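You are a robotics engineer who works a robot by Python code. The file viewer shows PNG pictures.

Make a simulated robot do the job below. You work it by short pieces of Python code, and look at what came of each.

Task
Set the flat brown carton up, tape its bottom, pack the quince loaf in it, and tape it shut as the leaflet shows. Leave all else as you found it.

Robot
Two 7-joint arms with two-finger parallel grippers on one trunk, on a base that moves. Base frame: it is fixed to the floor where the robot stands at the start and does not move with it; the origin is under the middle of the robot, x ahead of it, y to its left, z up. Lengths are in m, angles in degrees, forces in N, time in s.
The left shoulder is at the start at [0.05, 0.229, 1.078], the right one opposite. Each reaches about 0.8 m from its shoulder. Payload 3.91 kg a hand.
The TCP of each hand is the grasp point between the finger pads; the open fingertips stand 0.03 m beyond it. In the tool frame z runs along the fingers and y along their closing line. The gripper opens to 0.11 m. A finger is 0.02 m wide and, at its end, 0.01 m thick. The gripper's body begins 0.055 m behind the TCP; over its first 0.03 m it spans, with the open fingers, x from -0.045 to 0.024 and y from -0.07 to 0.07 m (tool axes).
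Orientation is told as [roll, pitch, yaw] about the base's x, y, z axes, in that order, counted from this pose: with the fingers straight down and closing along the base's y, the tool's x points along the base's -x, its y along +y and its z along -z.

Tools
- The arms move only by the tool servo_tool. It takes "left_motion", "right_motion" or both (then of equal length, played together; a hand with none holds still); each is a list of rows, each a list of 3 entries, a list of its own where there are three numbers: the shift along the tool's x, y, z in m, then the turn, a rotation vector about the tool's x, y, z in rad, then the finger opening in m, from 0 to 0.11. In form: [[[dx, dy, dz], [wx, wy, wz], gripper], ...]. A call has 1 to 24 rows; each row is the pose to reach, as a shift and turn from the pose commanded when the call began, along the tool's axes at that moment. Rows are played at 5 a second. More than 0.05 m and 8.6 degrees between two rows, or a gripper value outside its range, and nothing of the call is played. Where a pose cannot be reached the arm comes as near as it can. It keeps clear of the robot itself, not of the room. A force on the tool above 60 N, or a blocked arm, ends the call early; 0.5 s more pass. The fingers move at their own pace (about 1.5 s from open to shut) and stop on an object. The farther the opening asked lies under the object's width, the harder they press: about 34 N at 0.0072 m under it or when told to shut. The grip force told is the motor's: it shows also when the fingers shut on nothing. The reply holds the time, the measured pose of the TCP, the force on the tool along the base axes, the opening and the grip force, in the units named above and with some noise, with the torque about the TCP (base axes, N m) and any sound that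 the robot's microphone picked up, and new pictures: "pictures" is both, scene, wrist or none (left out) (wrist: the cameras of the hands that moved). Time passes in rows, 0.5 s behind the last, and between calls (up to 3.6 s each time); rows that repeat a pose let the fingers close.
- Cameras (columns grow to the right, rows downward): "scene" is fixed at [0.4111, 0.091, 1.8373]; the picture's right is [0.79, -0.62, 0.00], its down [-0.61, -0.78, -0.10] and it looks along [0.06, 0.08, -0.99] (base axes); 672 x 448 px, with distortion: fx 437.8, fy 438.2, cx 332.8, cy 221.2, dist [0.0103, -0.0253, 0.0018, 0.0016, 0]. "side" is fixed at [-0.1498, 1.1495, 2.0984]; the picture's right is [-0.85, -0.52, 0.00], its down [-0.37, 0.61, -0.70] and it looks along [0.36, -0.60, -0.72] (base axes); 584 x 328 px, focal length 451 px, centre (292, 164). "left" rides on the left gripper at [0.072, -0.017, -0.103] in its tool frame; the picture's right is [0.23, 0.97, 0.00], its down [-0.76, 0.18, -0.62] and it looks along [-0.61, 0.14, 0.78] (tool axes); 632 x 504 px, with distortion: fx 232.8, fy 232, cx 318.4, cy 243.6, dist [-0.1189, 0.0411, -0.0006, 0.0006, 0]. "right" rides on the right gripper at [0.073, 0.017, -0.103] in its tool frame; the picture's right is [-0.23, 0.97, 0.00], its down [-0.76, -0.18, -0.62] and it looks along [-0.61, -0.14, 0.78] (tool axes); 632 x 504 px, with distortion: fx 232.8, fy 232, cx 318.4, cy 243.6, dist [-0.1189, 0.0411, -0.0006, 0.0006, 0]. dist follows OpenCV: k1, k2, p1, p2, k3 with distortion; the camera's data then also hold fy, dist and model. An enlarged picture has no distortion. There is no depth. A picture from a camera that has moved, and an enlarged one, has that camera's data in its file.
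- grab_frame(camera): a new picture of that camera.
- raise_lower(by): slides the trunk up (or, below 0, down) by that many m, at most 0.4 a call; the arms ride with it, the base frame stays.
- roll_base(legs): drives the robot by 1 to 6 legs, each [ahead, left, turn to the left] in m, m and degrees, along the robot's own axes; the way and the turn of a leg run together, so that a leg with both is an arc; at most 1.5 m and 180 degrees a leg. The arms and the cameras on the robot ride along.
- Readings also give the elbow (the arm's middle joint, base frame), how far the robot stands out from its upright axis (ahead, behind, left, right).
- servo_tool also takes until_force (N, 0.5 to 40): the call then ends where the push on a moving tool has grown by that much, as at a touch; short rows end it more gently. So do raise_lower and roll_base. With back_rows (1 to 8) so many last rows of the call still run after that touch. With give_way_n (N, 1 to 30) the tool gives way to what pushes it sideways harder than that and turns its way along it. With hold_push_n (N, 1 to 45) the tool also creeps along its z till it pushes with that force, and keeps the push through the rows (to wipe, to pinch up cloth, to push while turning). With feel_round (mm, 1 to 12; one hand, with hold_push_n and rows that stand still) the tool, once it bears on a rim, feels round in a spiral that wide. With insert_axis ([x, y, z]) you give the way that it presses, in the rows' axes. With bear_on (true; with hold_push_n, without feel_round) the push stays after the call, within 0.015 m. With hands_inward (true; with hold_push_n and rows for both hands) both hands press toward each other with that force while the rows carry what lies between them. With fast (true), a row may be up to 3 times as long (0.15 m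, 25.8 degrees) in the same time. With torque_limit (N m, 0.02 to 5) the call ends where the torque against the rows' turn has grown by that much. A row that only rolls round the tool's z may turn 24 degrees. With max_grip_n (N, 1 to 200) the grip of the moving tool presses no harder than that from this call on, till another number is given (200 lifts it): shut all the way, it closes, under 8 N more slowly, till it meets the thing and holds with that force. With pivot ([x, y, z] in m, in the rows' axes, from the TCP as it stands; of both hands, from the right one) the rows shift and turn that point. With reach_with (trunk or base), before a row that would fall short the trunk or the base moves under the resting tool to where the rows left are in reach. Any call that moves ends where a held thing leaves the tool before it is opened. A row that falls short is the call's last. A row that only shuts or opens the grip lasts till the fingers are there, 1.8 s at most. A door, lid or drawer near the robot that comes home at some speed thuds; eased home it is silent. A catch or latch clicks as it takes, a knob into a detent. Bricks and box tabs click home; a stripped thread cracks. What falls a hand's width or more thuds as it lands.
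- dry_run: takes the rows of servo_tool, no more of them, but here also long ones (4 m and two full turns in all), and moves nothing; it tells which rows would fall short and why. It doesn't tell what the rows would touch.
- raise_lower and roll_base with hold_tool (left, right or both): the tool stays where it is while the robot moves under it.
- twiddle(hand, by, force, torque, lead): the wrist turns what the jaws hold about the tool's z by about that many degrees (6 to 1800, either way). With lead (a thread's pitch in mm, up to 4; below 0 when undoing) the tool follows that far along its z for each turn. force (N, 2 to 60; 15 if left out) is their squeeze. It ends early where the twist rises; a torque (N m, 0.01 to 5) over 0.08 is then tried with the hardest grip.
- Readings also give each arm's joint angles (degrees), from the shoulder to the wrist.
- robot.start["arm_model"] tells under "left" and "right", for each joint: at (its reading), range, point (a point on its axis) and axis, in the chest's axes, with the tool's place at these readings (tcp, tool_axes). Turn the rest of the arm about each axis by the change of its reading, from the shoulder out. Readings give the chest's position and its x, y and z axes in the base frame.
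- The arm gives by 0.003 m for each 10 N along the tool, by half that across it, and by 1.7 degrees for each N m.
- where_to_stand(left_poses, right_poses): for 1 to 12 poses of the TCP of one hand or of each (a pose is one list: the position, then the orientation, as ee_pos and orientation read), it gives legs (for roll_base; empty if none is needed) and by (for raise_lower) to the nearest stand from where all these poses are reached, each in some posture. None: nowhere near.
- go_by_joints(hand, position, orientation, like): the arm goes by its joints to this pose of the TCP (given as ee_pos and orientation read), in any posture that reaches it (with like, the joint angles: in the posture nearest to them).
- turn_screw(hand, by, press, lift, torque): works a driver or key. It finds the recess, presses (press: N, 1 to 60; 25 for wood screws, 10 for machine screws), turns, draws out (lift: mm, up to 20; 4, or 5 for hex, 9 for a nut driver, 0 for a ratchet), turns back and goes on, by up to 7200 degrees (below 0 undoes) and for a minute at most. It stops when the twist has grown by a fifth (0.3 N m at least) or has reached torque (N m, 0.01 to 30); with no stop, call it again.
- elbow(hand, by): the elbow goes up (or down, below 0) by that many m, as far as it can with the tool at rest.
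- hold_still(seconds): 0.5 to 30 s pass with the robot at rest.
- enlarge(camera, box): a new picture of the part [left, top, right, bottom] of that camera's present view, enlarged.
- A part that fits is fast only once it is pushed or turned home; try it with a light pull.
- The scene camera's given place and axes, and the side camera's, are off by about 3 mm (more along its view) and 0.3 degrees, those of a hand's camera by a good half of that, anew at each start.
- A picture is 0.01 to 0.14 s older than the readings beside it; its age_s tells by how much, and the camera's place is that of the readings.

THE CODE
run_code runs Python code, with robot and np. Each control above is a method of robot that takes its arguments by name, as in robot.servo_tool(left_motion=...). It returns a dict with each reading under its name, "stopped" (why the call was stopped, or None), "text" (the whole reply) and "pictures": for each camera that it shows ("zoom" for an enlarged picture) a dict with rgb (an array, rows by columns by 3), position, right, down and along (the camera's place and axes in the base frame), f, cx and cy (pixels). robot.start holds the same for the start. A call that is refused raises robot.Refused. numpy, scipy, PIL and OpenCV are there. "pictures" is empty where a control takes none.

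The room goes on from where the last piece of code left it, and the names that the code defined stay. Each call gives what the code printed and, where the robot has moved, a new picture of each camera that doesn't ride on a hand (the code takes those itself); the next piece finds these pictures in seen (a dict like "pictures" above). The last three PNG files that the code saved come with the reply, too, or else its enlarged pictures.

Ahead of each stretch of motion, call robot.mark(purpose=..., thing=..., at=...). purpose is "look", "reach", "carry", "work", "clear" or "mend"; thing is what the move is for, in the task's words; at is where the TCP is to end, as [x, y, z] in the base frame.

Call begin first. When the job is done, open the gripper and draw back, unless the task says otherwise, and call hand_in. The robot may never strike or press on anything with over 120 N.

Request:
begin()

```text
The code runs in /workdir/runs/start0.
time: 0.0
left_ee_pos: [0.4078, 0.0894, 1.0238]
left_orientation: [-0.1, -0.1, 0.1]
left_ft_force: [0.7, -0.2, 0.2]
left_ft_torque: [-0.04, 0.01, 0.01]
left_width: 0.1098
left_grip_force: 0.0
left_joint angles: [119.2, 30.2, -100.1, 104.1, -64.6, 89.0, -108.5]
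left_elbow: [0.2958, 0.3684, 1.2088]
right_ee_pos: [0.4078, -0.214, 1.0502]
right_orientation: [0.0, 0.0, -0.1]
right_ft_force: [-0.3, 0.7, 0.4]
right_ft_torque: [0.03, 0.03, 0.03]
right_width: 0.1102
right_grip_force: 0.0
right_joint angles: [101.2, 49.0, -73.2, 107.6, -74.5, 111.4, -117.2]
right_elbow: [0.2616, -0.4505, 1.1265]
trunk travel left (down, up): [-0.298, 0.205]
robot x, y, heading: [0.0025, 0.0011, 0.2]
stands out: [0.453, 0.295, 0.429, 0.518]
chest position: [0.0006, -0.0007, 1.078]
chest axes: [[1.0, 0.0, 0.0], [0.0, 1.0, 0.0], [0.0, 0.0, 1.0]]
at 0 s; pictures: scene, side
```

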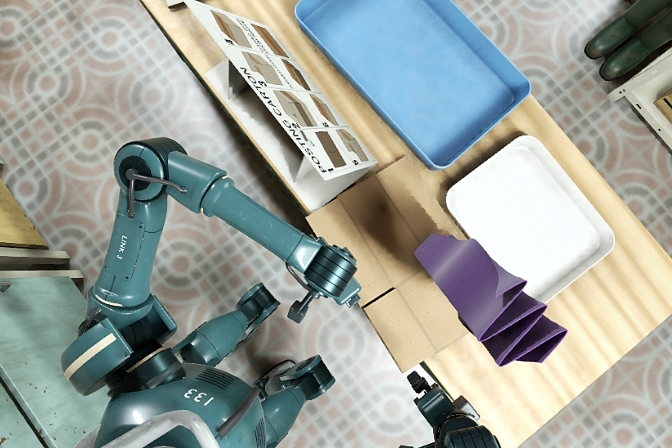

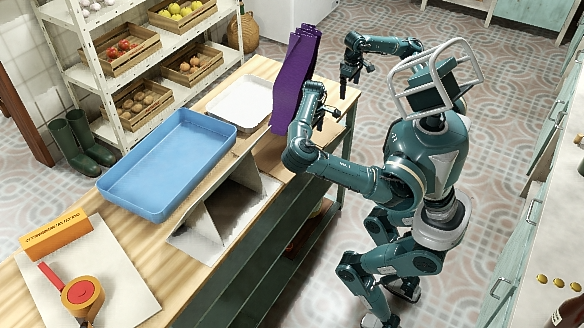

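```python
from PIL import Image
import cv2, json
print(robot.start.keys())
print(robot.start['arm_model'])
print({k:(v if k!='rgb' else v.shape) for k,v in robot.start['pictures']['scene'].items()})
def save(p,name):
    Image.fromarray(p['rgb'] if isinstance(p,dict) else p).save(name)
r=robot.enlarge(camera='scene',box=[180,0,390,200]); z=r['pictures']['zoom']; print(z['rgb'].shape, r['text']); save(z,'a.png')
r=robot.enlarge(camera='side',box=[0,190,180,328]); z=r['pictures']['zoom']; save(z,'b.png')
r=robot.enlarge(camera='side',box=[150,10,400,270]); z=r['pictures']['zoom']; save(z,'c.png')
```

```text
dict_keys(['stopped', 'text', 'time', 'left_ee_pos', 'left_orientation', 'left_ft_force', 'left_ft_torque', 'left_width', 'left_grip_force', 'left_joint angles', 'left_elbow', 'right_ee_pos', 'right_orientation', 'right_ft_force', 'right_ft_torque', 'right_width', 'right_grip_force', 'right_joint angles', 'right_elbow', 'trunk travel left (down, up)', 'robot x, y, heading', 'stands out', 'chest position', 'chest axes', 'pictures', 'arm_model'])
{'left': {'at': [119.17, 30.19, -100.08, 104.06, -64.56, 89.02, -108.49], 'range': [[-66.0, 170.0], [-23.0, 147.0], [-147.0, 147.0], [2.0, 144.0], [-164.0, 164.0], [-115.0, 115.0], [-172.0, 172.0]], 'point': [[0.05, 0.1646, 0.0], [0.05, 0.229, 0.0], [0.1202, 0.2758, 0.0392], [0.2943, 0.3679, 0.1324], [0.3421, 0.2825, 0.1394], [0.4071, 0.0892, 0.136], [0.4071, 0.0891, 0.081]], 'axis': [[0.0, -1.0, 0.0], [-0.4874, 0.0, 0.8732], [-0.7548, -0.5028, -0.4213], [0.403, 0.1513, -0.9026], [-0.3187, 0.9477, 0.0166], [0.9479, 0.3187, 0.0008], [-0.0009, 0.0002, 1.0]], 'slides': [False, False, False, False, False, False, False], 'tcp': [0.4073, 0.0891, -0.054], 'tool_axes': [[-1.0, -0.0017, -0.0009], [-0.0017, 1.0, -0.0002], [0.0009, -0.0002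, -1.0]]}, 'right': {'at': [101.15, 49.03, -73.19, 107.63, -74.47, 111.39, -117.22], 'range': [[-66.0, 170.0], [-23.0, 147.0], [-147.0, 147.0], [2.0, 144.0], [-164.0, 164.0], [-115.0, 115.0], [-172.0, 172.0]], 'point': [[0.05, -0.1646, 0.0], [0.05, -0.229, 0.0], [0.1098, -0.2992, 0.0118], [0.2625, -0.4505, 0.0478], [0.3198, -0.3817, 0.0878], [0.407, -0.213, 0.1623], [0.407, -0.213, 0.1073]], 'axis': [[0.0, -1.0, 0.0], [0.1934, 0.0, -0.9811], [0.6433, -0.755, 0.1268], [-0.3994, -0.1896, 0.897], [0.4277, 0.8269, 0.3652], [-0.8882, 0.4594, 0.0001], [0.0002, 0.0006, -1.0]], 'slides': [False, False, False, False, False, False, False], 'tcp': [0.4071, -0.2129, -0.0277], 'tool_axes': [[-1.0, 0.0023, -0.0002], [0.0023, 1.0, 0.0006], [0.0002, 0.0006, -1.0]]}}
{'position': array([0.4111, 0.091 , 1.8373]), 'right': array([ 0.7873, -0.6166,  0.    ]), 'down': array([-0.6133, -0.7831, -0.1031]), 'along': array([ 0.0635,  0.0811, -0.9947]), 'f': 437.8, 'cx': 332.8, 'cy': 221.2, 'fy': 438.2, 'dist': array([ 0.0103, -0.0253,  0.0018,  0.0016,  0.    ]), 'model': 'radial', 'age_s': 0.054, 'rgb': (448, 672, 3)}
(448, 672, 3) 2.23 times; it has an f, cx and cy of its own
at 0 s; pictures: a.png, b.png, c.png
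```

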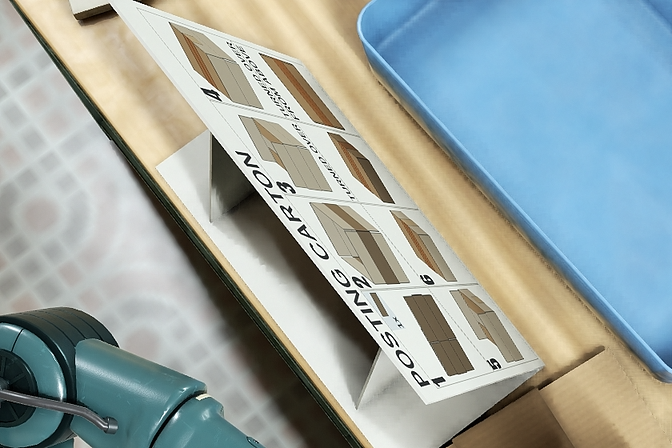

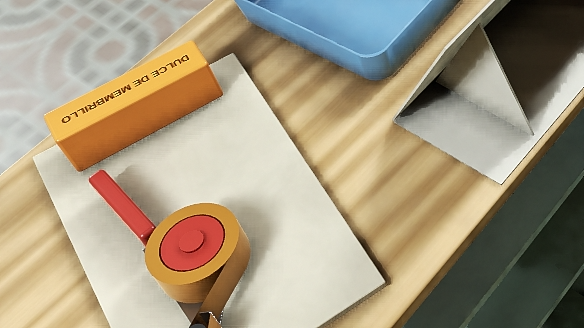

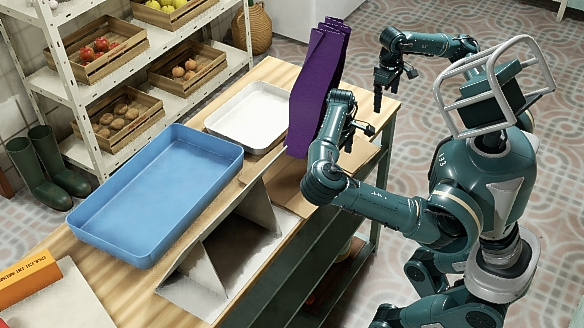

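```python
def ray(p,u,v):
    f=p['f']; fy=p.get('fy',f)
    if 'dist' in p and p['dist'] is not None:
        K=np.array([[f,0,p['cx']],[0,fy,p['cy']],[0,0,1.]])
        xy=cv2.undistortPointsIter(np.array([[[u,v]]],float),K,np.array(p['dist'],float),None,None,(cv2.TERM_CRITERIA_COUNT|cv2.TERM_CRITERIA_EPS,100,1e-9))[0,0]
    else: xy=[(u-p['cx'])/f,(v-p['cy'])/fy]
    d=np.array(p['right'])*xy[0]+np.array(p['down'])*xy[1]+np.array(p['along'])
    return np.array(p['position']),d/np.linalg.norm(d)
def onz(p,u,v,z):
    o,d=ray(p,u,v); return o+d*(z-o[2])/d[2]
def proj(p,X):
    X=np.atleast_2d(np.array(X,float))-np.array(p['position'])
    c=np.stack([X@np.array(p['right']),X@np.array(p['down']),X@np.array(p['along'])],1)
    f=p['f']; fy=p.get('fy',f)
    K=np.array([[f,0,p['cx']],[0,fy,p['cy']],[0,0,1.]])
    dist=np.array(p['dist'],float) if p.get('dist') is not None else np.zeros(5)
    return cv2.projectPoints(c.reshape(-1,1,3),np.zeros(3),np.zeros(3),K,dist)[0].reshape(-1,2)
def tri(*obs):
    A=np.zeros((3,3));b=np.zeros(3);rs=[]
    for p,u,v in obs:
        o,d=ray(p,u,v);M=np.eye(3)-np.outer(d,d);A+=M;b+=M@o;rs.append((o,M))
    X=np.linalg.solve(A,b)
    return X,[round(float(np.linalg.norm(M@(X-o))),4) for o,M in rs]
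def zoom(cam,box,name=None):
    z=robot.enlarge(camera=cam,box=[int(b) for b in box])['pictures']['zoom']
    if name: save(z,name)
    return z
np.set_printoptions(precision=4,suppress=True)
zs=[zoom('scene',b) for b in ([190,0,302,75],[215,35,327,110],[245,70,357,145],[275,110,387,185])]
S0=robot.start['pictures']['scene']; D0=robot.start['pictures']['side']
za=zoom('scene',[180,0,390,200])
print({k:v for k,v in za.items() if k!='rgb'})
# leaflet corners in za: TL(424,404) TR(112,0?) BR(306,65) BL(543,367)
src=np.float32([[424,404],[110,0],[306,65],[543,367]])
W,H=1800,900
dst=np.float32([[0,0],[W,0],[W,H],[0,H]])
Hm=cv2.getPerspectiveTransform(dst,src)
def Kof(p): return np.array([[p['f'],0,p['cx']],[0,p.get('fy',p['f']),p['cy']],[0,0,1.]])
def Rof(p): return np.array([p['right'],p['down'],p['along']])
out=cv2.warpPerspective(za['rgb'],Hm,(W,H),flags=cv2.WARP_INVERSE_MAP|cv2.INTER_CUBIC)
for z in zs:
    Hz=Kof(z)@Rof(z)@Rof(za).T@np.linalg.inv(Kof(za))@Hm
    o=cv2.warpPerspective(z['rgb'],Hz,(W,H),flags=cv2.WARP_INVERSE_MAP|cv2.INTER_CUBIC)
    m=cv2.warpPerspective(np.ones(z['rgb'].shape[:2],np.uint8)*255,Hz,(W,H),flags=cv2.WARP_INVERSE_MAP)
    m=cv2.erode(m,np.ones((7,7),np.uint8))>254
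    out[m]=o[m]
save(out,'leaf.png')
```

```text
{'position': array([0.4111, 0.091 , 1.8373]), 'right': array([ 0.7873, -0.6166,  0.    ]), 'down': array([-0.6133, -0.7831, -0.1031]), 'along': array([ 0.0635,  0.0811, -0.9947]), 'f': 977.3, 'cx': 443.4, 'cy': 495.2, 'age_s': 0.054}
at 0 s; pictures: leaf.png
```

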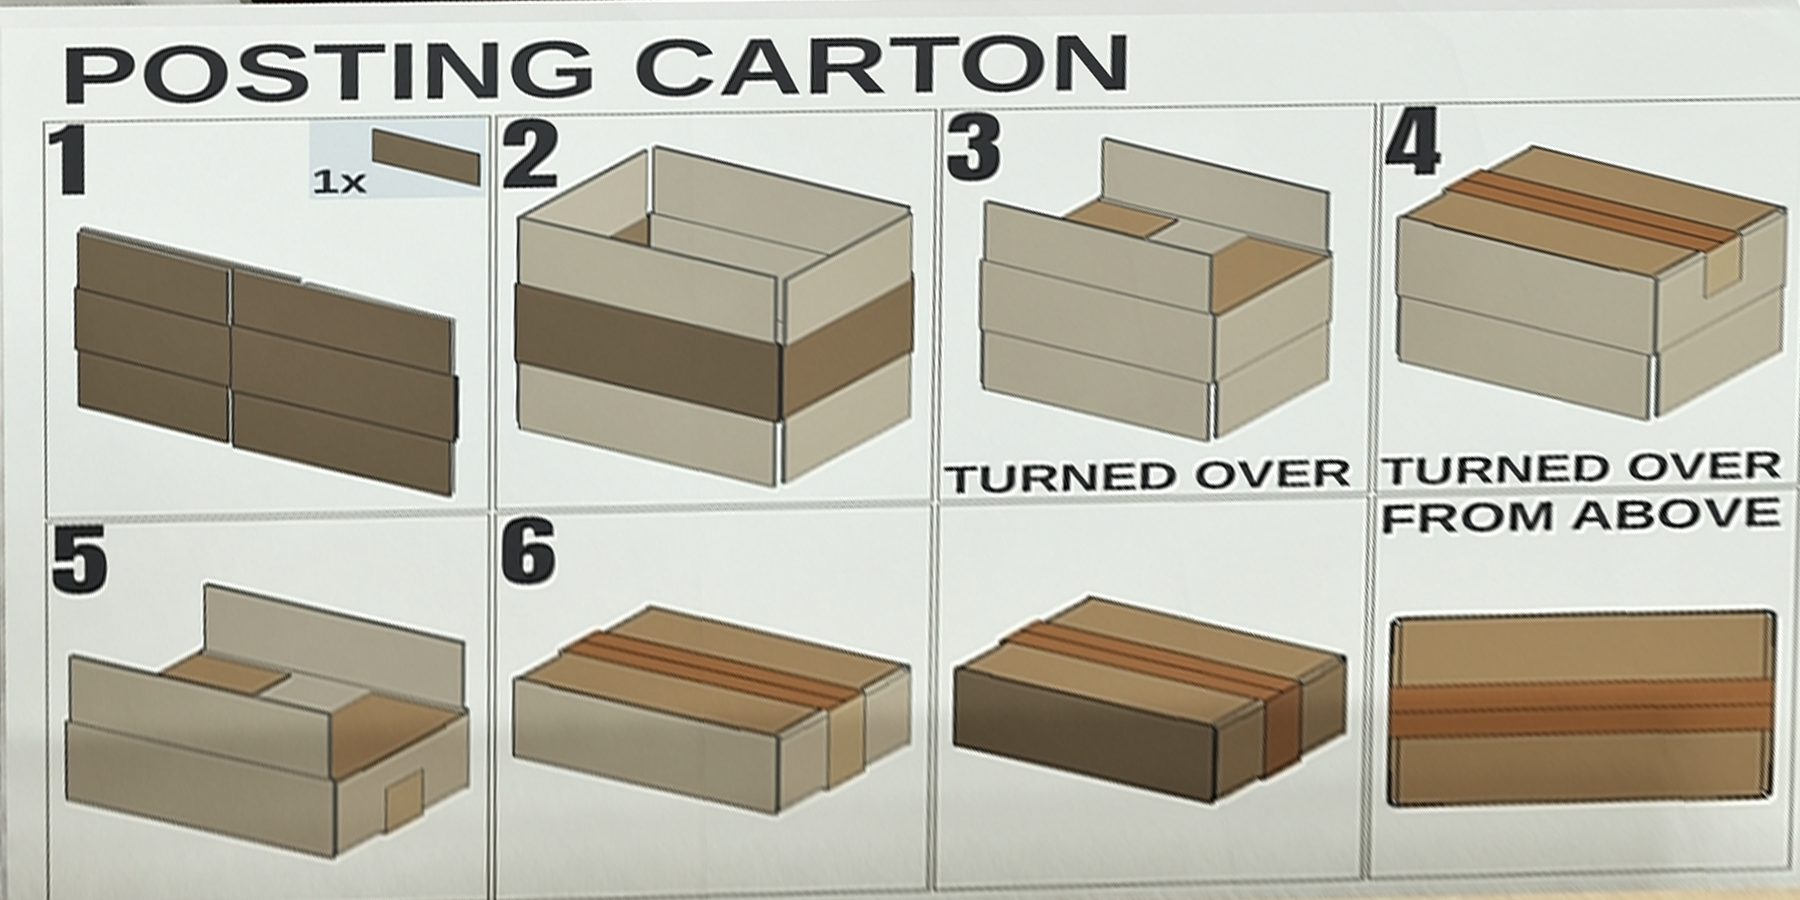

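```python
z1=zoom('scene',[290,140,590,400],'a.png')
z2=zoom('side',[230,10,380,200],'b.png')
L0=robot.grab_frame(camera='left')['pictures']['left']; R0=robot.grab_frame(camera='right')['pictures']['right']
save(np.hstack([L0['rgb'],R0['rgb']]),'c.png')
```

```text
at 0 s; pictures: a.png, b.png, c.png
```

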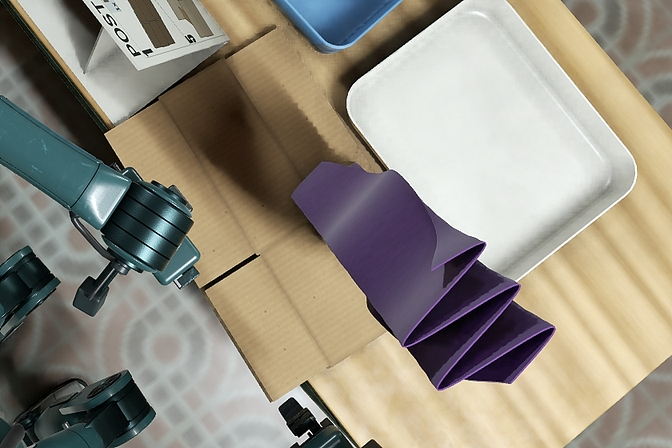

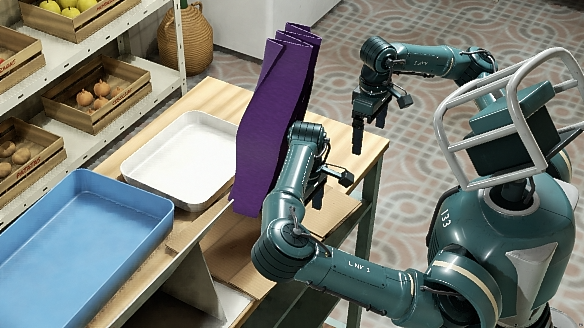

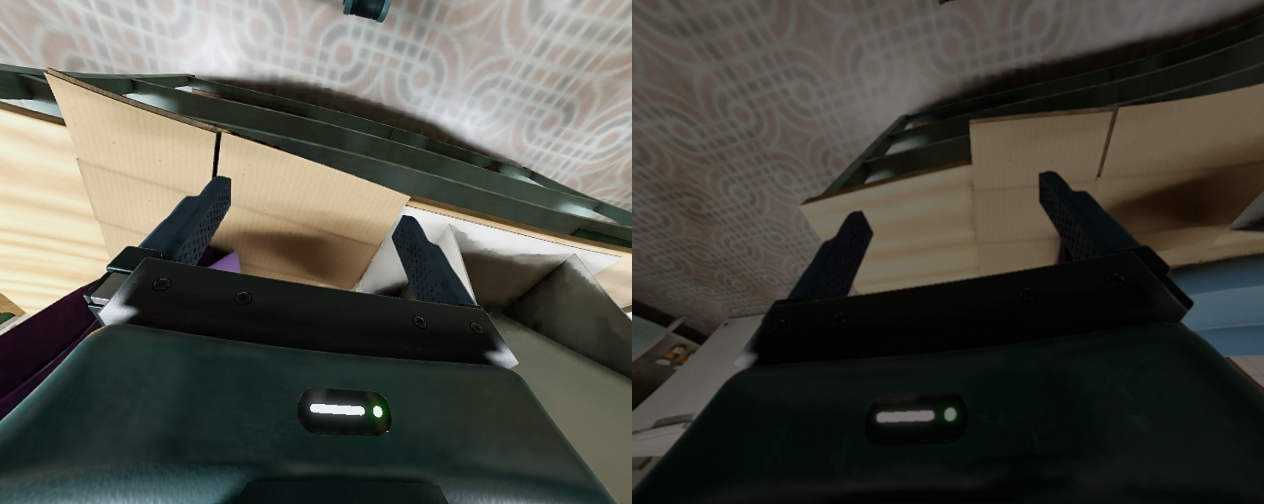

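```python
print('carton NR corner',tri((z1,272,402),(L0,47,70),(R0,338,122)))
print('carton NL corner',tri((z1,105,133),(L0,410,196)))
print('slot near',tri((z1,202,288),(L0,220,133),(R0,484,111)))
print('slot end',tri((z1,258,255),(R0,468,177)))
print('table NR corner',tri((z2,389,140),(R0,170,204)))
print('far left carton corner',tri((z1,276,27),(z2,166,245)))
def ortho(p,z,x0,x1,y0,y1,res=0.001):
    # up=+x, left=+y
    xs=np.arange(x1,x0,-res); ys=np.arange(y1,y0,-res)
    X,Y=np.meshgrid(xs,ys,indexing='ij')
    P=np.stack([X.ravel(),Y.ravel(),np.full(X.size,z)],1)
    uv=proj(p,P).reshape(X.shape+(2,)).astype(np.float32)
    im=cv2.remap(p['rgb'],uv[...,0],uv[...,1],cv2.INTER_CUBIC)
    return im
def grid(im,x0,x1,y0,y1,res=0.001,step=0.1):
    im=im.copy()
    for x in np.arange(np.ceil(x0/step)*step,x1,step):
        r=int(round((x1-x)/res)); cv2.line(im,(0,r),(im.shape[1],r),(255,0,0),1); cv2.putText(im,'%.2f'%x,(2,r-2),0,0.45,(255,0,0),1)
    for y in np.arange(np.ceil(y0/step)*step,y1,step):
        c=int(round((y1-y)/res)); cv2.line(im,(c,0),(c,im.shape[0]),(255,0,0),1); cv2.putText(im,'%.2f'%y,(c+2,12),0,0.45,(255,0,0),1)
    return im
```

```text
carton NR corner (array([ 0.3919, -0.1844,  0.857 ]), [0.0029, 0.0034, 0.0016])
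carton NL corner (array([0.433 , 0.2128, 0.8722]), [0.0016, 0.0016])
slot near (array([ 0.4109, -0.0182,  0.8656]), [0.0032, 0.0027, 0.0014])
slot end (array([ 0.4896, -0.0286,  0.8687]), [0.0003, 0.0003])
table NR corner (array([ 0.4478, -0.4496,  0.8538]), [0.0071, 0.0071])
far left carton corner (array([0.7015, 0.1905, 0.8676]), [0.0082, 0.0082])
at 0 s; pictures: none, as the robot has not moved
```

```python
ZT=0.86
a=grid(ortho(S0,ZT,0.3,1.2,-0.6,0.9,0.00125),0.3,1.2,-0.6,0.9,0.00125);save(a,'a.png')
a=grid(ortho(D0,ZT,0.3,1.2,-0.6,1.5,0.00125),0.3,1.2,-0.6,1.5,0.00125);save(a,'b.png')
a=grid(ortho(z1,0.867,0.35,0.8,-0.3,0.3,0.0005),0.35,0.8,-0.3,0.3,0.0005,0.05);save(a,'c.png')
```

```text
at 0 s; pictures: a.png, b.png, c.png
```

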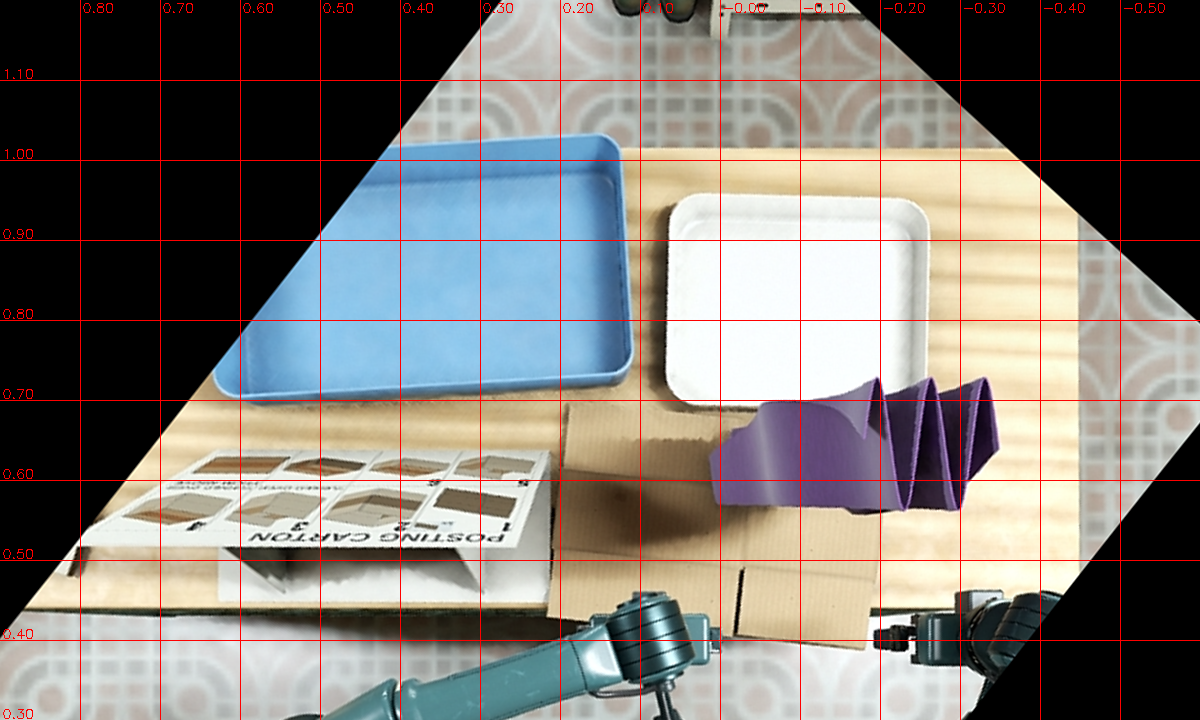

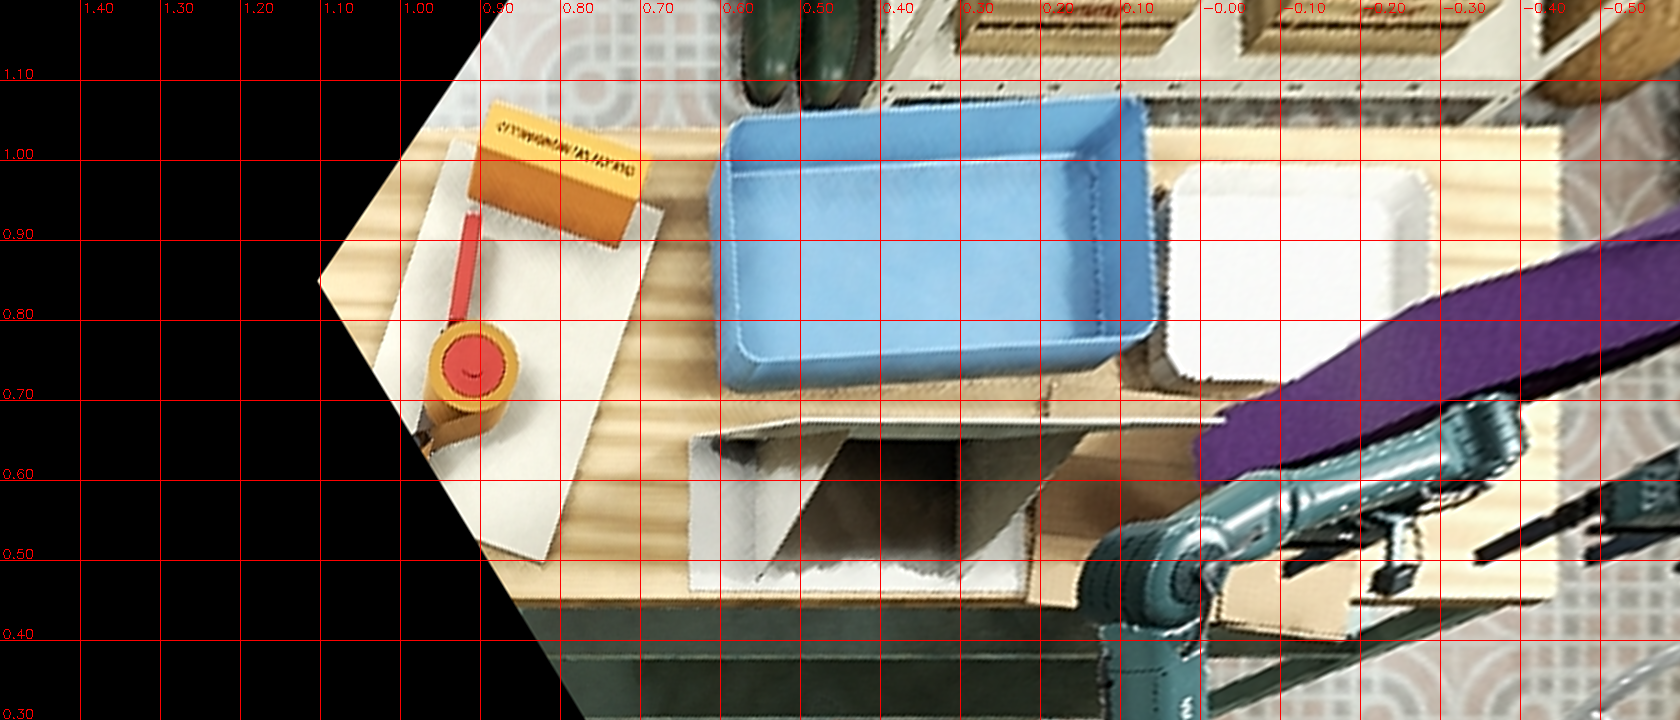

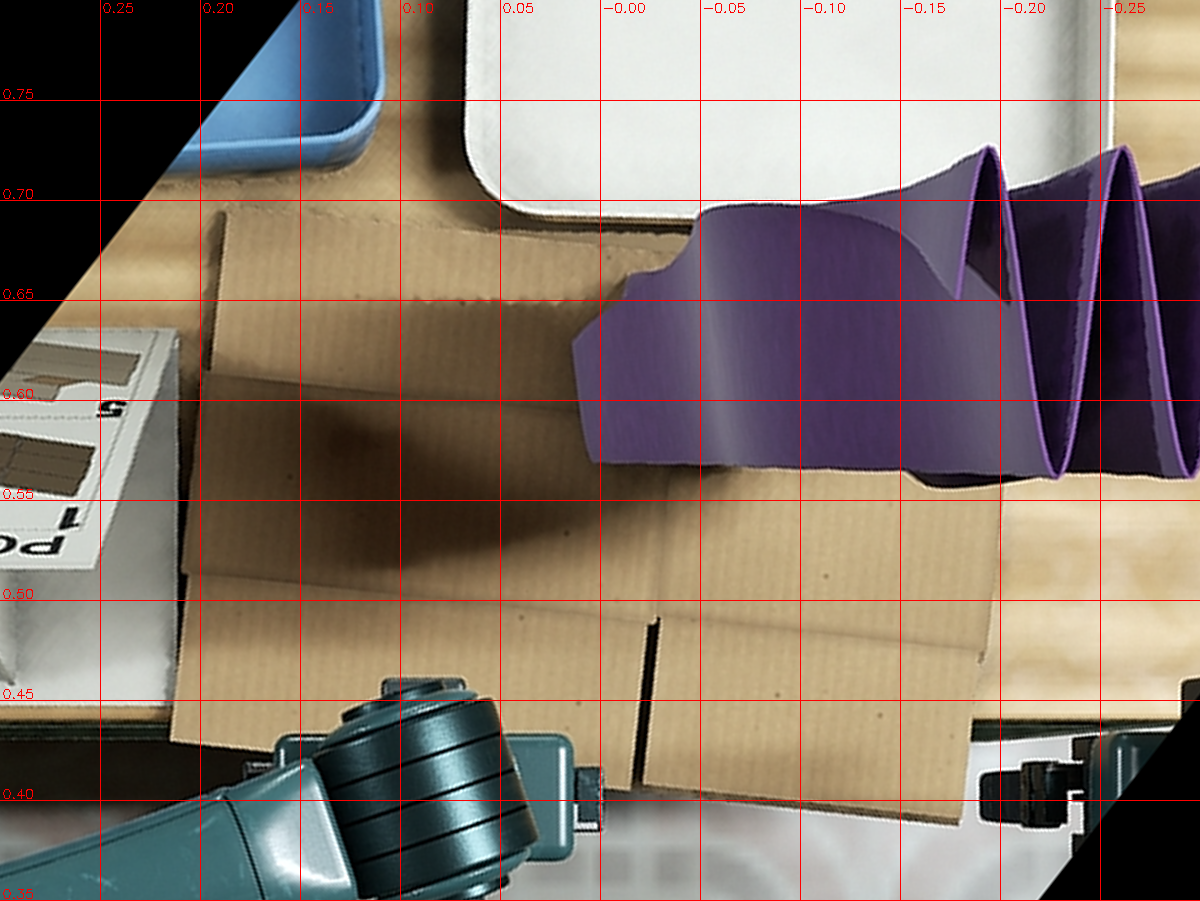

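```python
zg=zoom('side',[10,255,140,328]); save(cv2.resize(zg['rgb'],None,fx=2,fy=2,interpolation=cv2.INTER_CUBIC),'a.png')
zv=zoom('side',[250,15,350,71]); zv2=zoom('side',[240,60,340,116]); zv3=zoom('side',[235,95,335,151])
save(np.vstack([zv['rgb'],zv2['rgb'],zv3['rgb']]),'b.png')
zw=zoom('scene',[395,225,605,375]); save(cv2.resize(zw['rgb'],None,fx=2,fy=2,interpolation=cv2.INTER_CUBIC),'c.png')
```

```text
at 0 s; pictures: a.png, b.png, c.png
```

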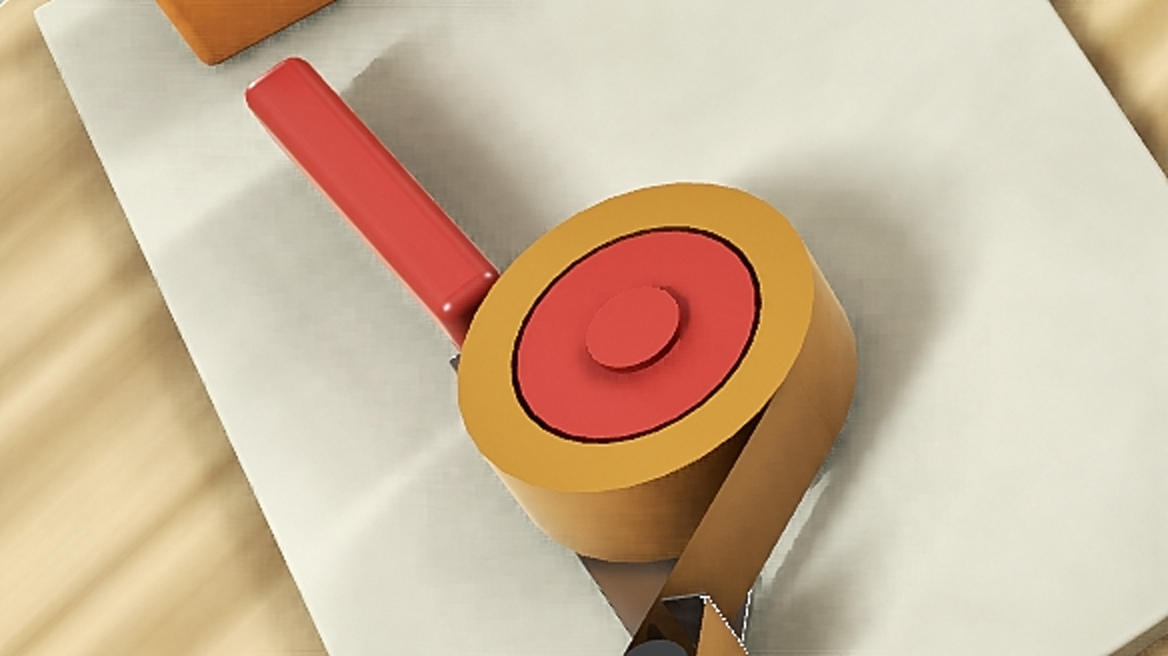

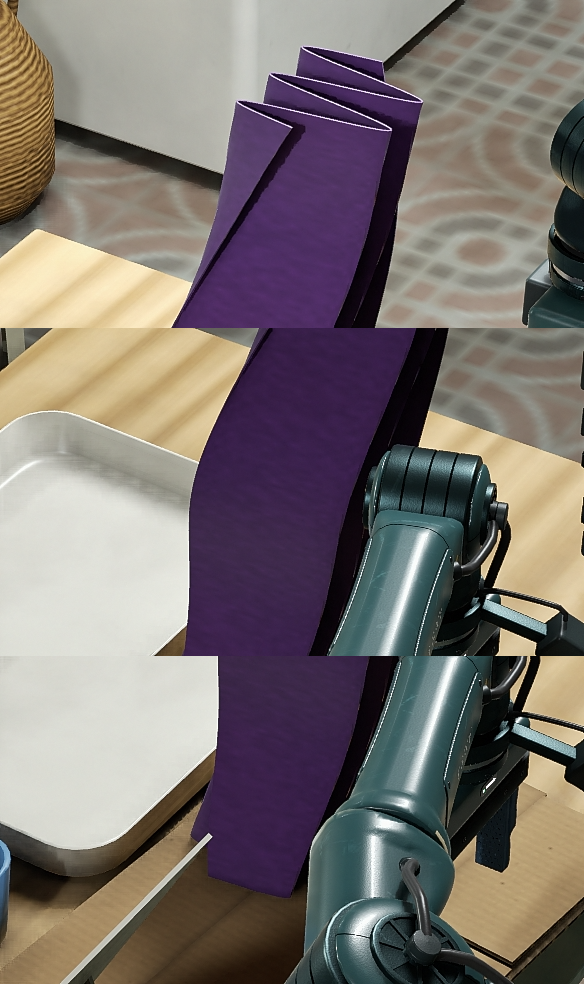

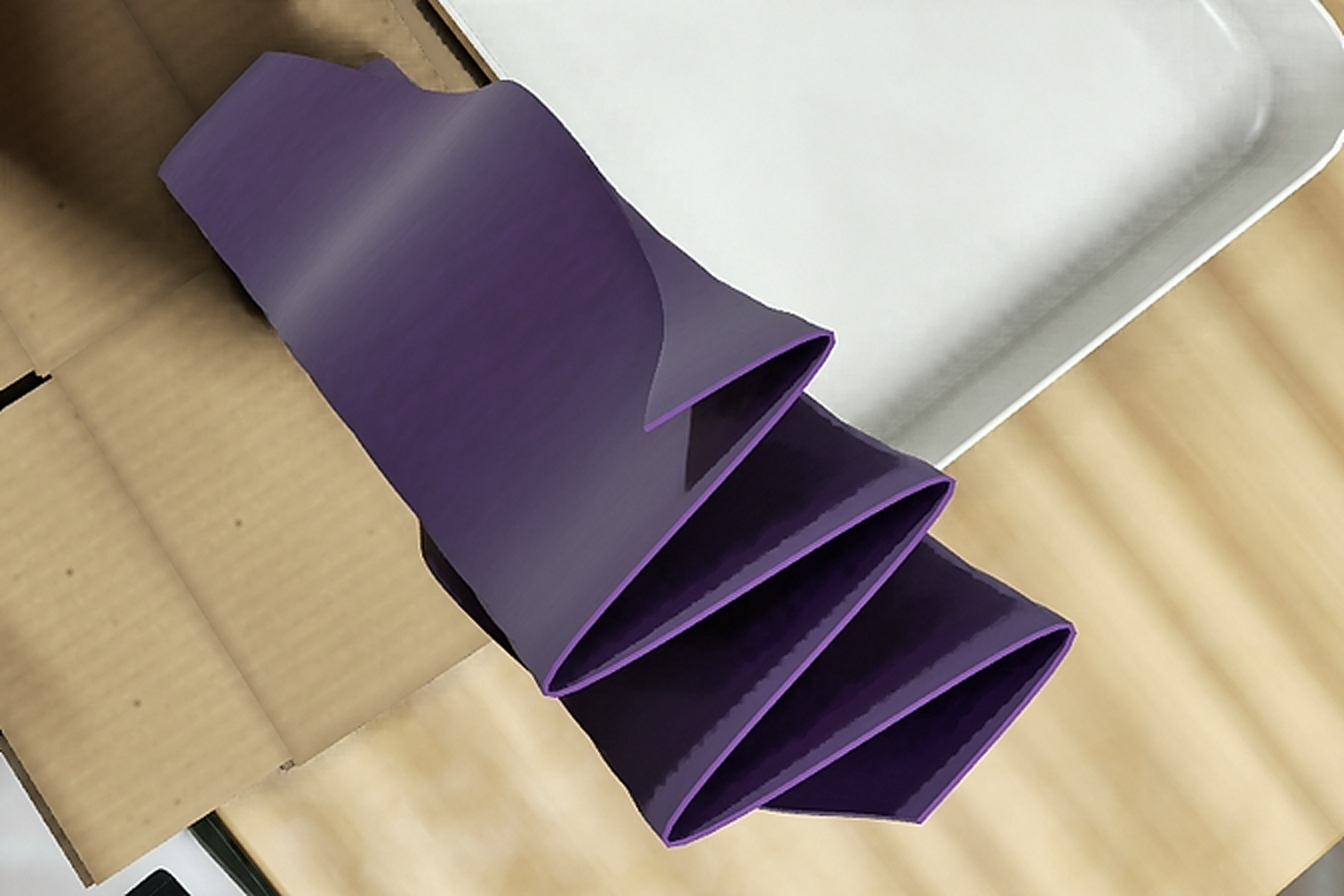

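```python
pairs=[((647,428),(292,126)),((831,334),(237,101)),((550,692),(390,129)),((952,482),(270,74)),((670,843),(422,102)),((1074,628),(301,48)),((920,821),(382,62))]
for a,b in pairs: print(tri((zw,a[0]/2,a[1]/2),(zv,*b)))
print('foot',tri((zw,160/2,175/2),(zv3,291,897-656)),tri((zw,267/2,52/2),(zv3,209,877-656)),tri((zw,383/2,56/2),(zv3,191,836-656)))
print(robot.start['text'])
```

```text
(array([ 0.5499, -0.0583,  1.2939]), [0.0048, 0.0048])
(array([ 0.593 , -0.0674,  1.2927]), [0.0053, 0.0053])
(array([ 0.4999, -0.0865,  1.2938]), [0.0045, 0.0045])
(array([ 0.5929, -0.1055,  1.2926]), [0.0053, 0.0053])
(array([ 0.4996, -0.1244,  1.2933]), [0.0042, 0.0042])
(array([ 0.5932, -0.1429,  1.2925]), [0.0053, 0.0053])
(array([ 0.5421, -0.1519,  1.2941]), [0.0044, 0.0044])
foot (array([0.5752, 0.0052, 0.8687]), [0.0067, 0.0067]) (array([0.636 , 0.0159, 0.8665]), [0.0071, 0.0071]) (array([ 0.6687, -0.0114,  0.8692]), [0.0075, 0.0075])
time: 0.0
left_ee_pos: [0.4078, 0.0894, 1.0238]
left_orientation: [-0.1, -0.1, 0.1]
left_ft_force: [0.7, -0.2, 0.2]
left_ft_torque: [-0.04, 0.01, 0.01]
left_width: 0.1098
left_grip_force: 0.0
left_joint angles: [119.2, 30.2, -100.1, 104.1, -64.6, 89.0, -108.5]
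left_elbow: [0.2958, 0.3684, 1.2088]
right_ee_pos: [0.4078, -0.214, 1.0502]
right_orientation: [0.0, 0.0, -0.1]
right_ft_force: [-0.3, 0.7, 0.4]
right_ft_torque: [0.03, 0.03, 0.03]
right_width: 0.1102
right_grip_force: 0.0
right_joint angles: [101.2, 49.0, -73.2, 107.6, -74.5, 111.4, -117.2]
right_elbow: [0.2616, -0.4505, 1.1265]
trunk travel left (down, up): [-0.298, 0.205]
robot x, y, heading: [0.0025, 0.0011, 0.2]
stands out: [0.453, 0.295, 0.429, 0.518]
chest position: [0.0006, -0.0007, 1.078]
chest axes: [[1.0, 0.0, 0.0], [0.0, 1.0, 0.0], [0.0, 0.0, 1.0]]
at 0 s; pictures: none, as the robot has not moved
```

```python
r=robot.hold_still(seconds=2); print(r['text'])
S1=robot.grab_frame(camera='scene')['pictures']['scene']; D1=robot.grab_frame(camera='side')['pictures']['side']
save(S1,'a.png'); save(D1,'b.png')
```

```text
time: 2.0
left_ee_pos: [0.4078, 0.0894, 1.0238]
left_orientation: [-0.1, -0.1, 0.1]
left_ft_force: [-0.3, 0.2, 0.3]
left_mean force: [0.01, -0.12, 0.06]
left_ft_torque: [0.01, 0.02, 0.0]
left_width: 0.1098
left_grip_force: 0.0
left_joint angles: [119.2, 30.2, -100.1, 104.1, -64.6, 89.0, -108.5]
left_elbow: [0.2958, 0.3684, 1.2088]
right_ee_pos: [0.4078, -0.214, 1.0502]
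right_orientation: [0.0, 0.0, -0.1]
right_ft_force: [0.5, -0.3, -0.5]
right_mean force: [-0.16, -0.06, 0.28]
right_ft_torque: [0.02, 0.01, 0.03]
right_width: 0.1102
right_grip_force: 0.1
right_joint angles: [101.2, 49.0, -73.2, 107.6, -74.5, 111.4, -117.2]
right_elbow: [0.2616, -0.4505, 1.1265]
trunk travel left (down, up): [-0.298, 0.205]
robot x, y, heading: [0.0025, 0.0011, 0.2]
stands out: [0.453, 0.295, 0.429, 0.518]
chest position: [0.0006, -0.0007, 1.078]
chest axes: [[1.0, 0.0, 0.0], [0.0, 1.0, 0.0], [0.0, 0.0, 1.0]]
at 2 s; pictures: scene, side, a.png, b.png
```

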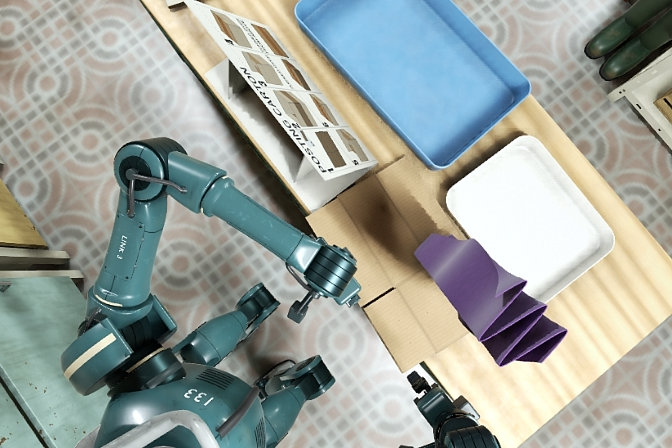

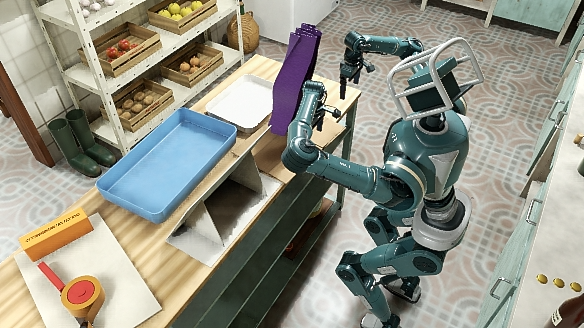

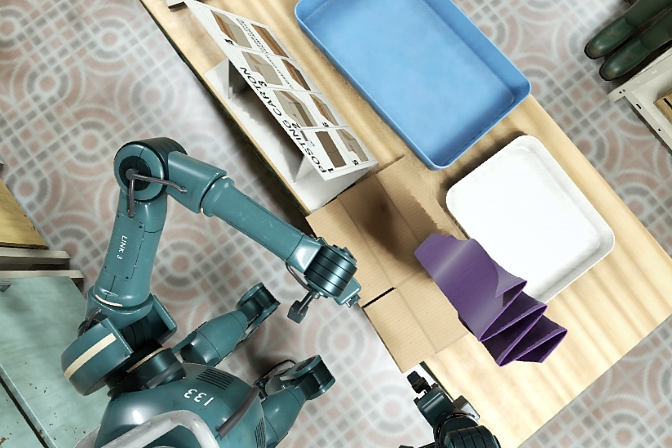

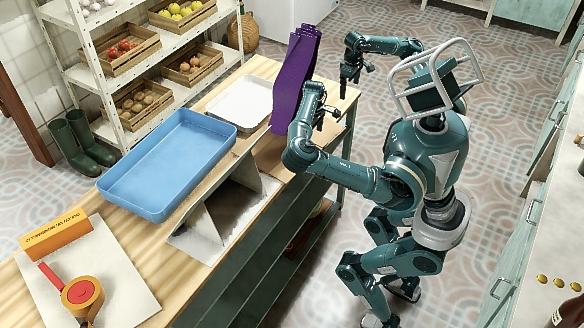

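```python
def gam(im,g=0.55): return (255*(im/255.)**g).astype(np.uint8)
a=zoom('left',[0,200,280,420]); b=zoom('right',[380,190,520,300])
save(np.hstack([gam(a['rgb']),gam(b['rgb'])]),'a.png')
c=zoom('scene',[400,220,512,295]); save(cv2.resize(gam(c['rgb'],0.7),None,fx=2,fy=2,interpolation=cv2.INTER_CUBIC),'b.png')
a=zoom('left',[30,50,250,200]); b=zoom('right',[320,80,520,200])
save(np.hstack([a['rgb'],gam(b['rgb'])]),'c.png')
```

```text
at 2 s; pictures: a.png, b.png, c.png
```

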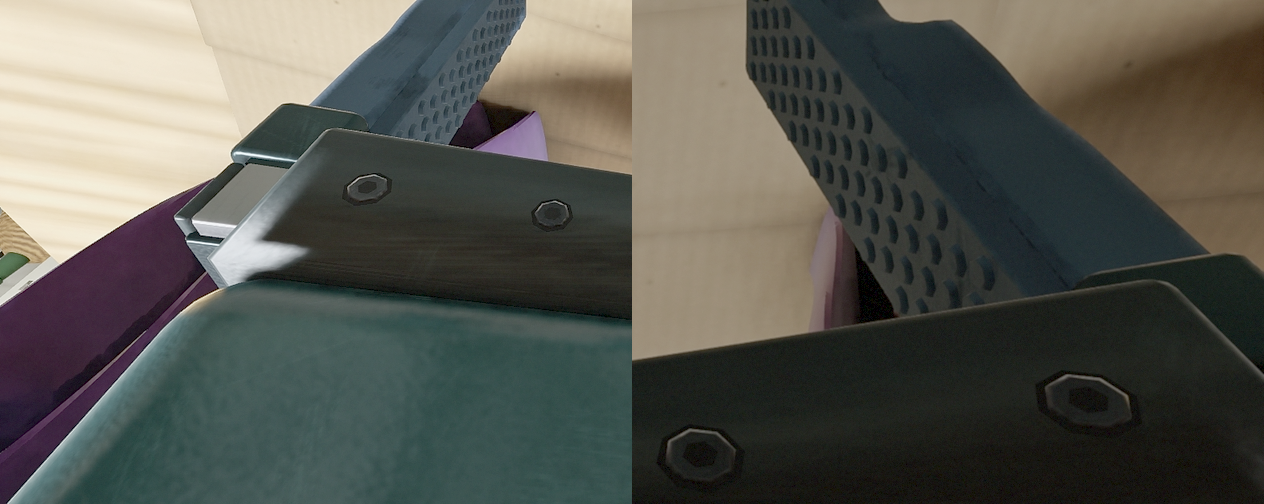

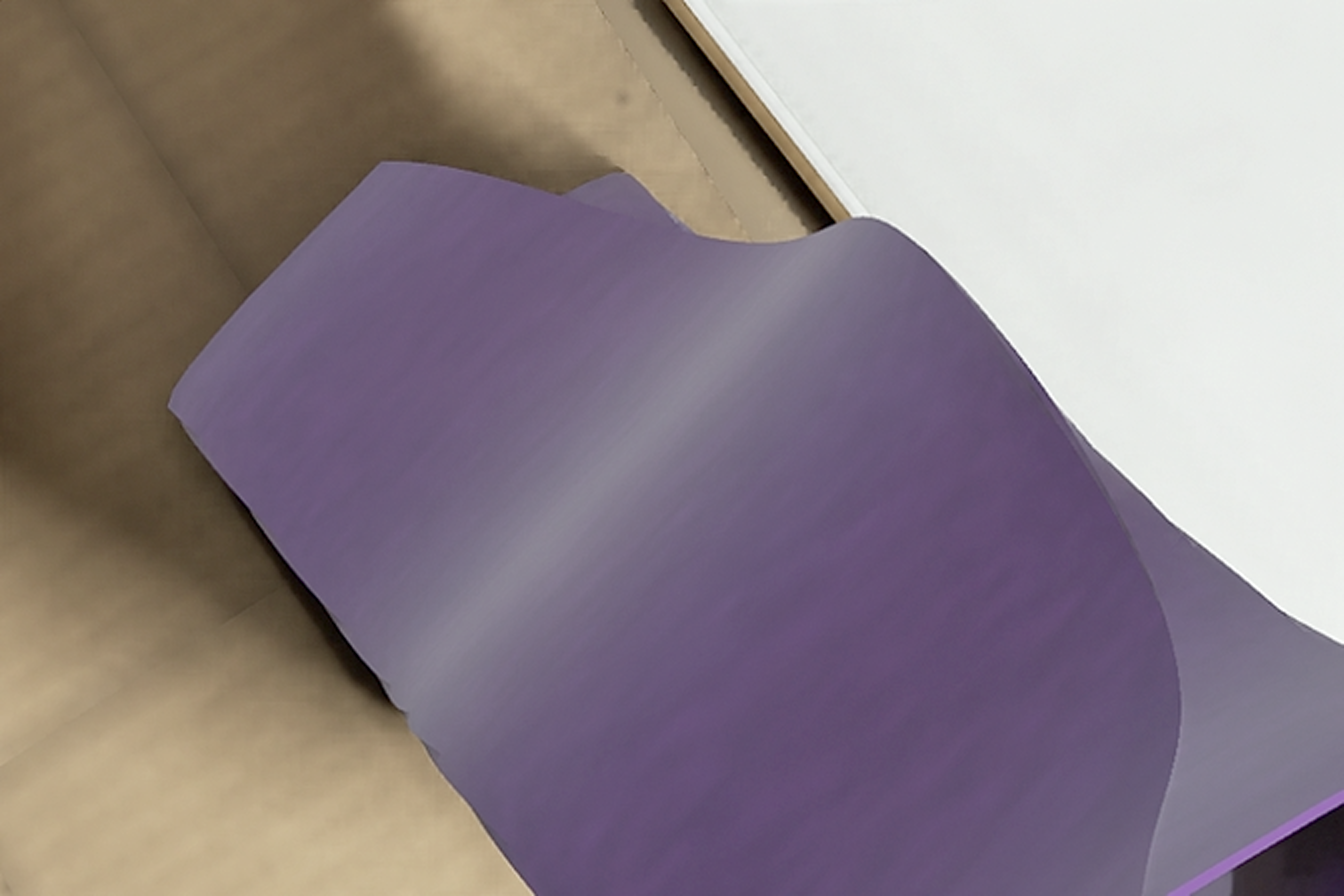

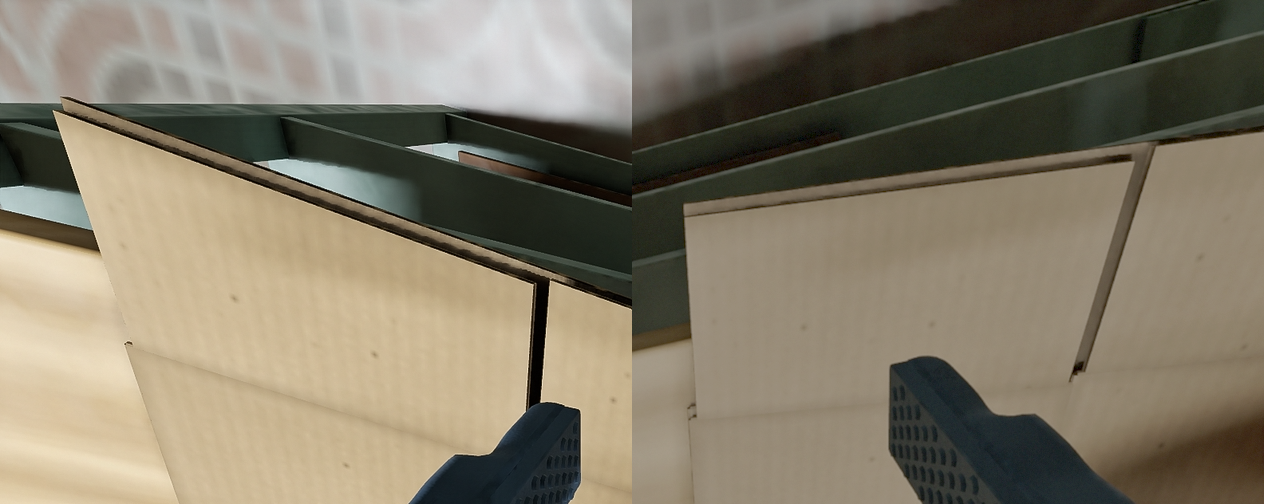

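```python
from scipy.spatial.transform import Rotation as Ro, Slerp
from scipy.optimize import least_squares
from scipy.interpolate import CubicSpline, PchipInterpolator
RT0=np.diag([-1.,1,-1])
def o2R(o): return Ro.from_euler('xyz',o,degrees=True).as_matrix()@RT0
def R2o(R): return Ro.from_matrix(R@RT0).as_euler('xyz',degrees=True)
def nrm(v): v=np.array(v,float); return v/np.linalg.norm(v)
def Rzx(z,x):
    z=nrm(z); x=np.array(x,float); x=nrm(x-z*(x@z)); return np.stack([x,np.cross(z,x),z],1)
def rot(ax,deg): return Ro.from_rotvec(nrm(ax)*np.radians(deg)).as_matrix()
AM=robot.start['arm_model']
def _rod(a,t):
    K=np.array([[0,-a[2],a[1]],[a[2],0,-a[0]],[-a[1],a[0],0]]); return np.eye(3)+np.sin(t)*K+(1-np.cos(t))*K@K
for h in AM:
    AM[h]['_a']=[nrm(a) for a in AM[h]['axis']]; AM[h]['_p']=[np.array(p) for p in AM[h]['point']]
def fk(h,q):
    m=AM[h];R=np.eye(3);t=np.zeros(3);pts=[]
    for i in range(7):
        p=m['_p'][i]; pts.append(R@p+t)
        Ri=_rod(m['_a'][i],np.radians(q[i]-m['at'][i]))
        t=t+R@(p-Ri@p); R=R@Ri
    return R@np.array(m['tcp'])+t, R@np.array(m['tool_axes']).T, np.array(pts)
def ik(h,p,R,q0,chest=None,yaw=None,w=0.0003):
    if chest is None: chest=np.array(ST['chest position'])
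    C=np.array(ST['chest axes']).T if yaw is None else rot([0,0,1],yaw)
    pl=C.T@(np.array(p)-chest); Rl=C.T@R
    rg=np.array(AM[h]['range']); q0=np.clip(np.array(q0,float),rg[:,0]+1.1,rg[:,1]-1.1)
    def f(q):
        a,b,_=fk(h,q); return np.r_[(a-pl)*10,Ro.from_matrix(b@Rl.T).as_rotvec()*2,(q-q0)*w]
    s=least_squares(f,q0,bounds=(rg[:,0]+1,rg[:,1]-1),max_nfev=60,x_scale=30)
    e=f(s.x); return s.x,np.linalg.norm(e[:3])/10,np.degrees(np.linalg.norm(e[3:6])/2),C@fk(h,s.x)[2][3]+chest
ST=r
def pose(h): return np.array(ST[h+'_ee_pos']),o2R(ST[h+'_orientation'])
a=zoom('side',[310,170,480,328]); b=zoom('scene',[160,260,370,420])
save(a,'a.png');save(b,'b.png')
```

```text
at 2 s; pictures: a.png, b.png
```

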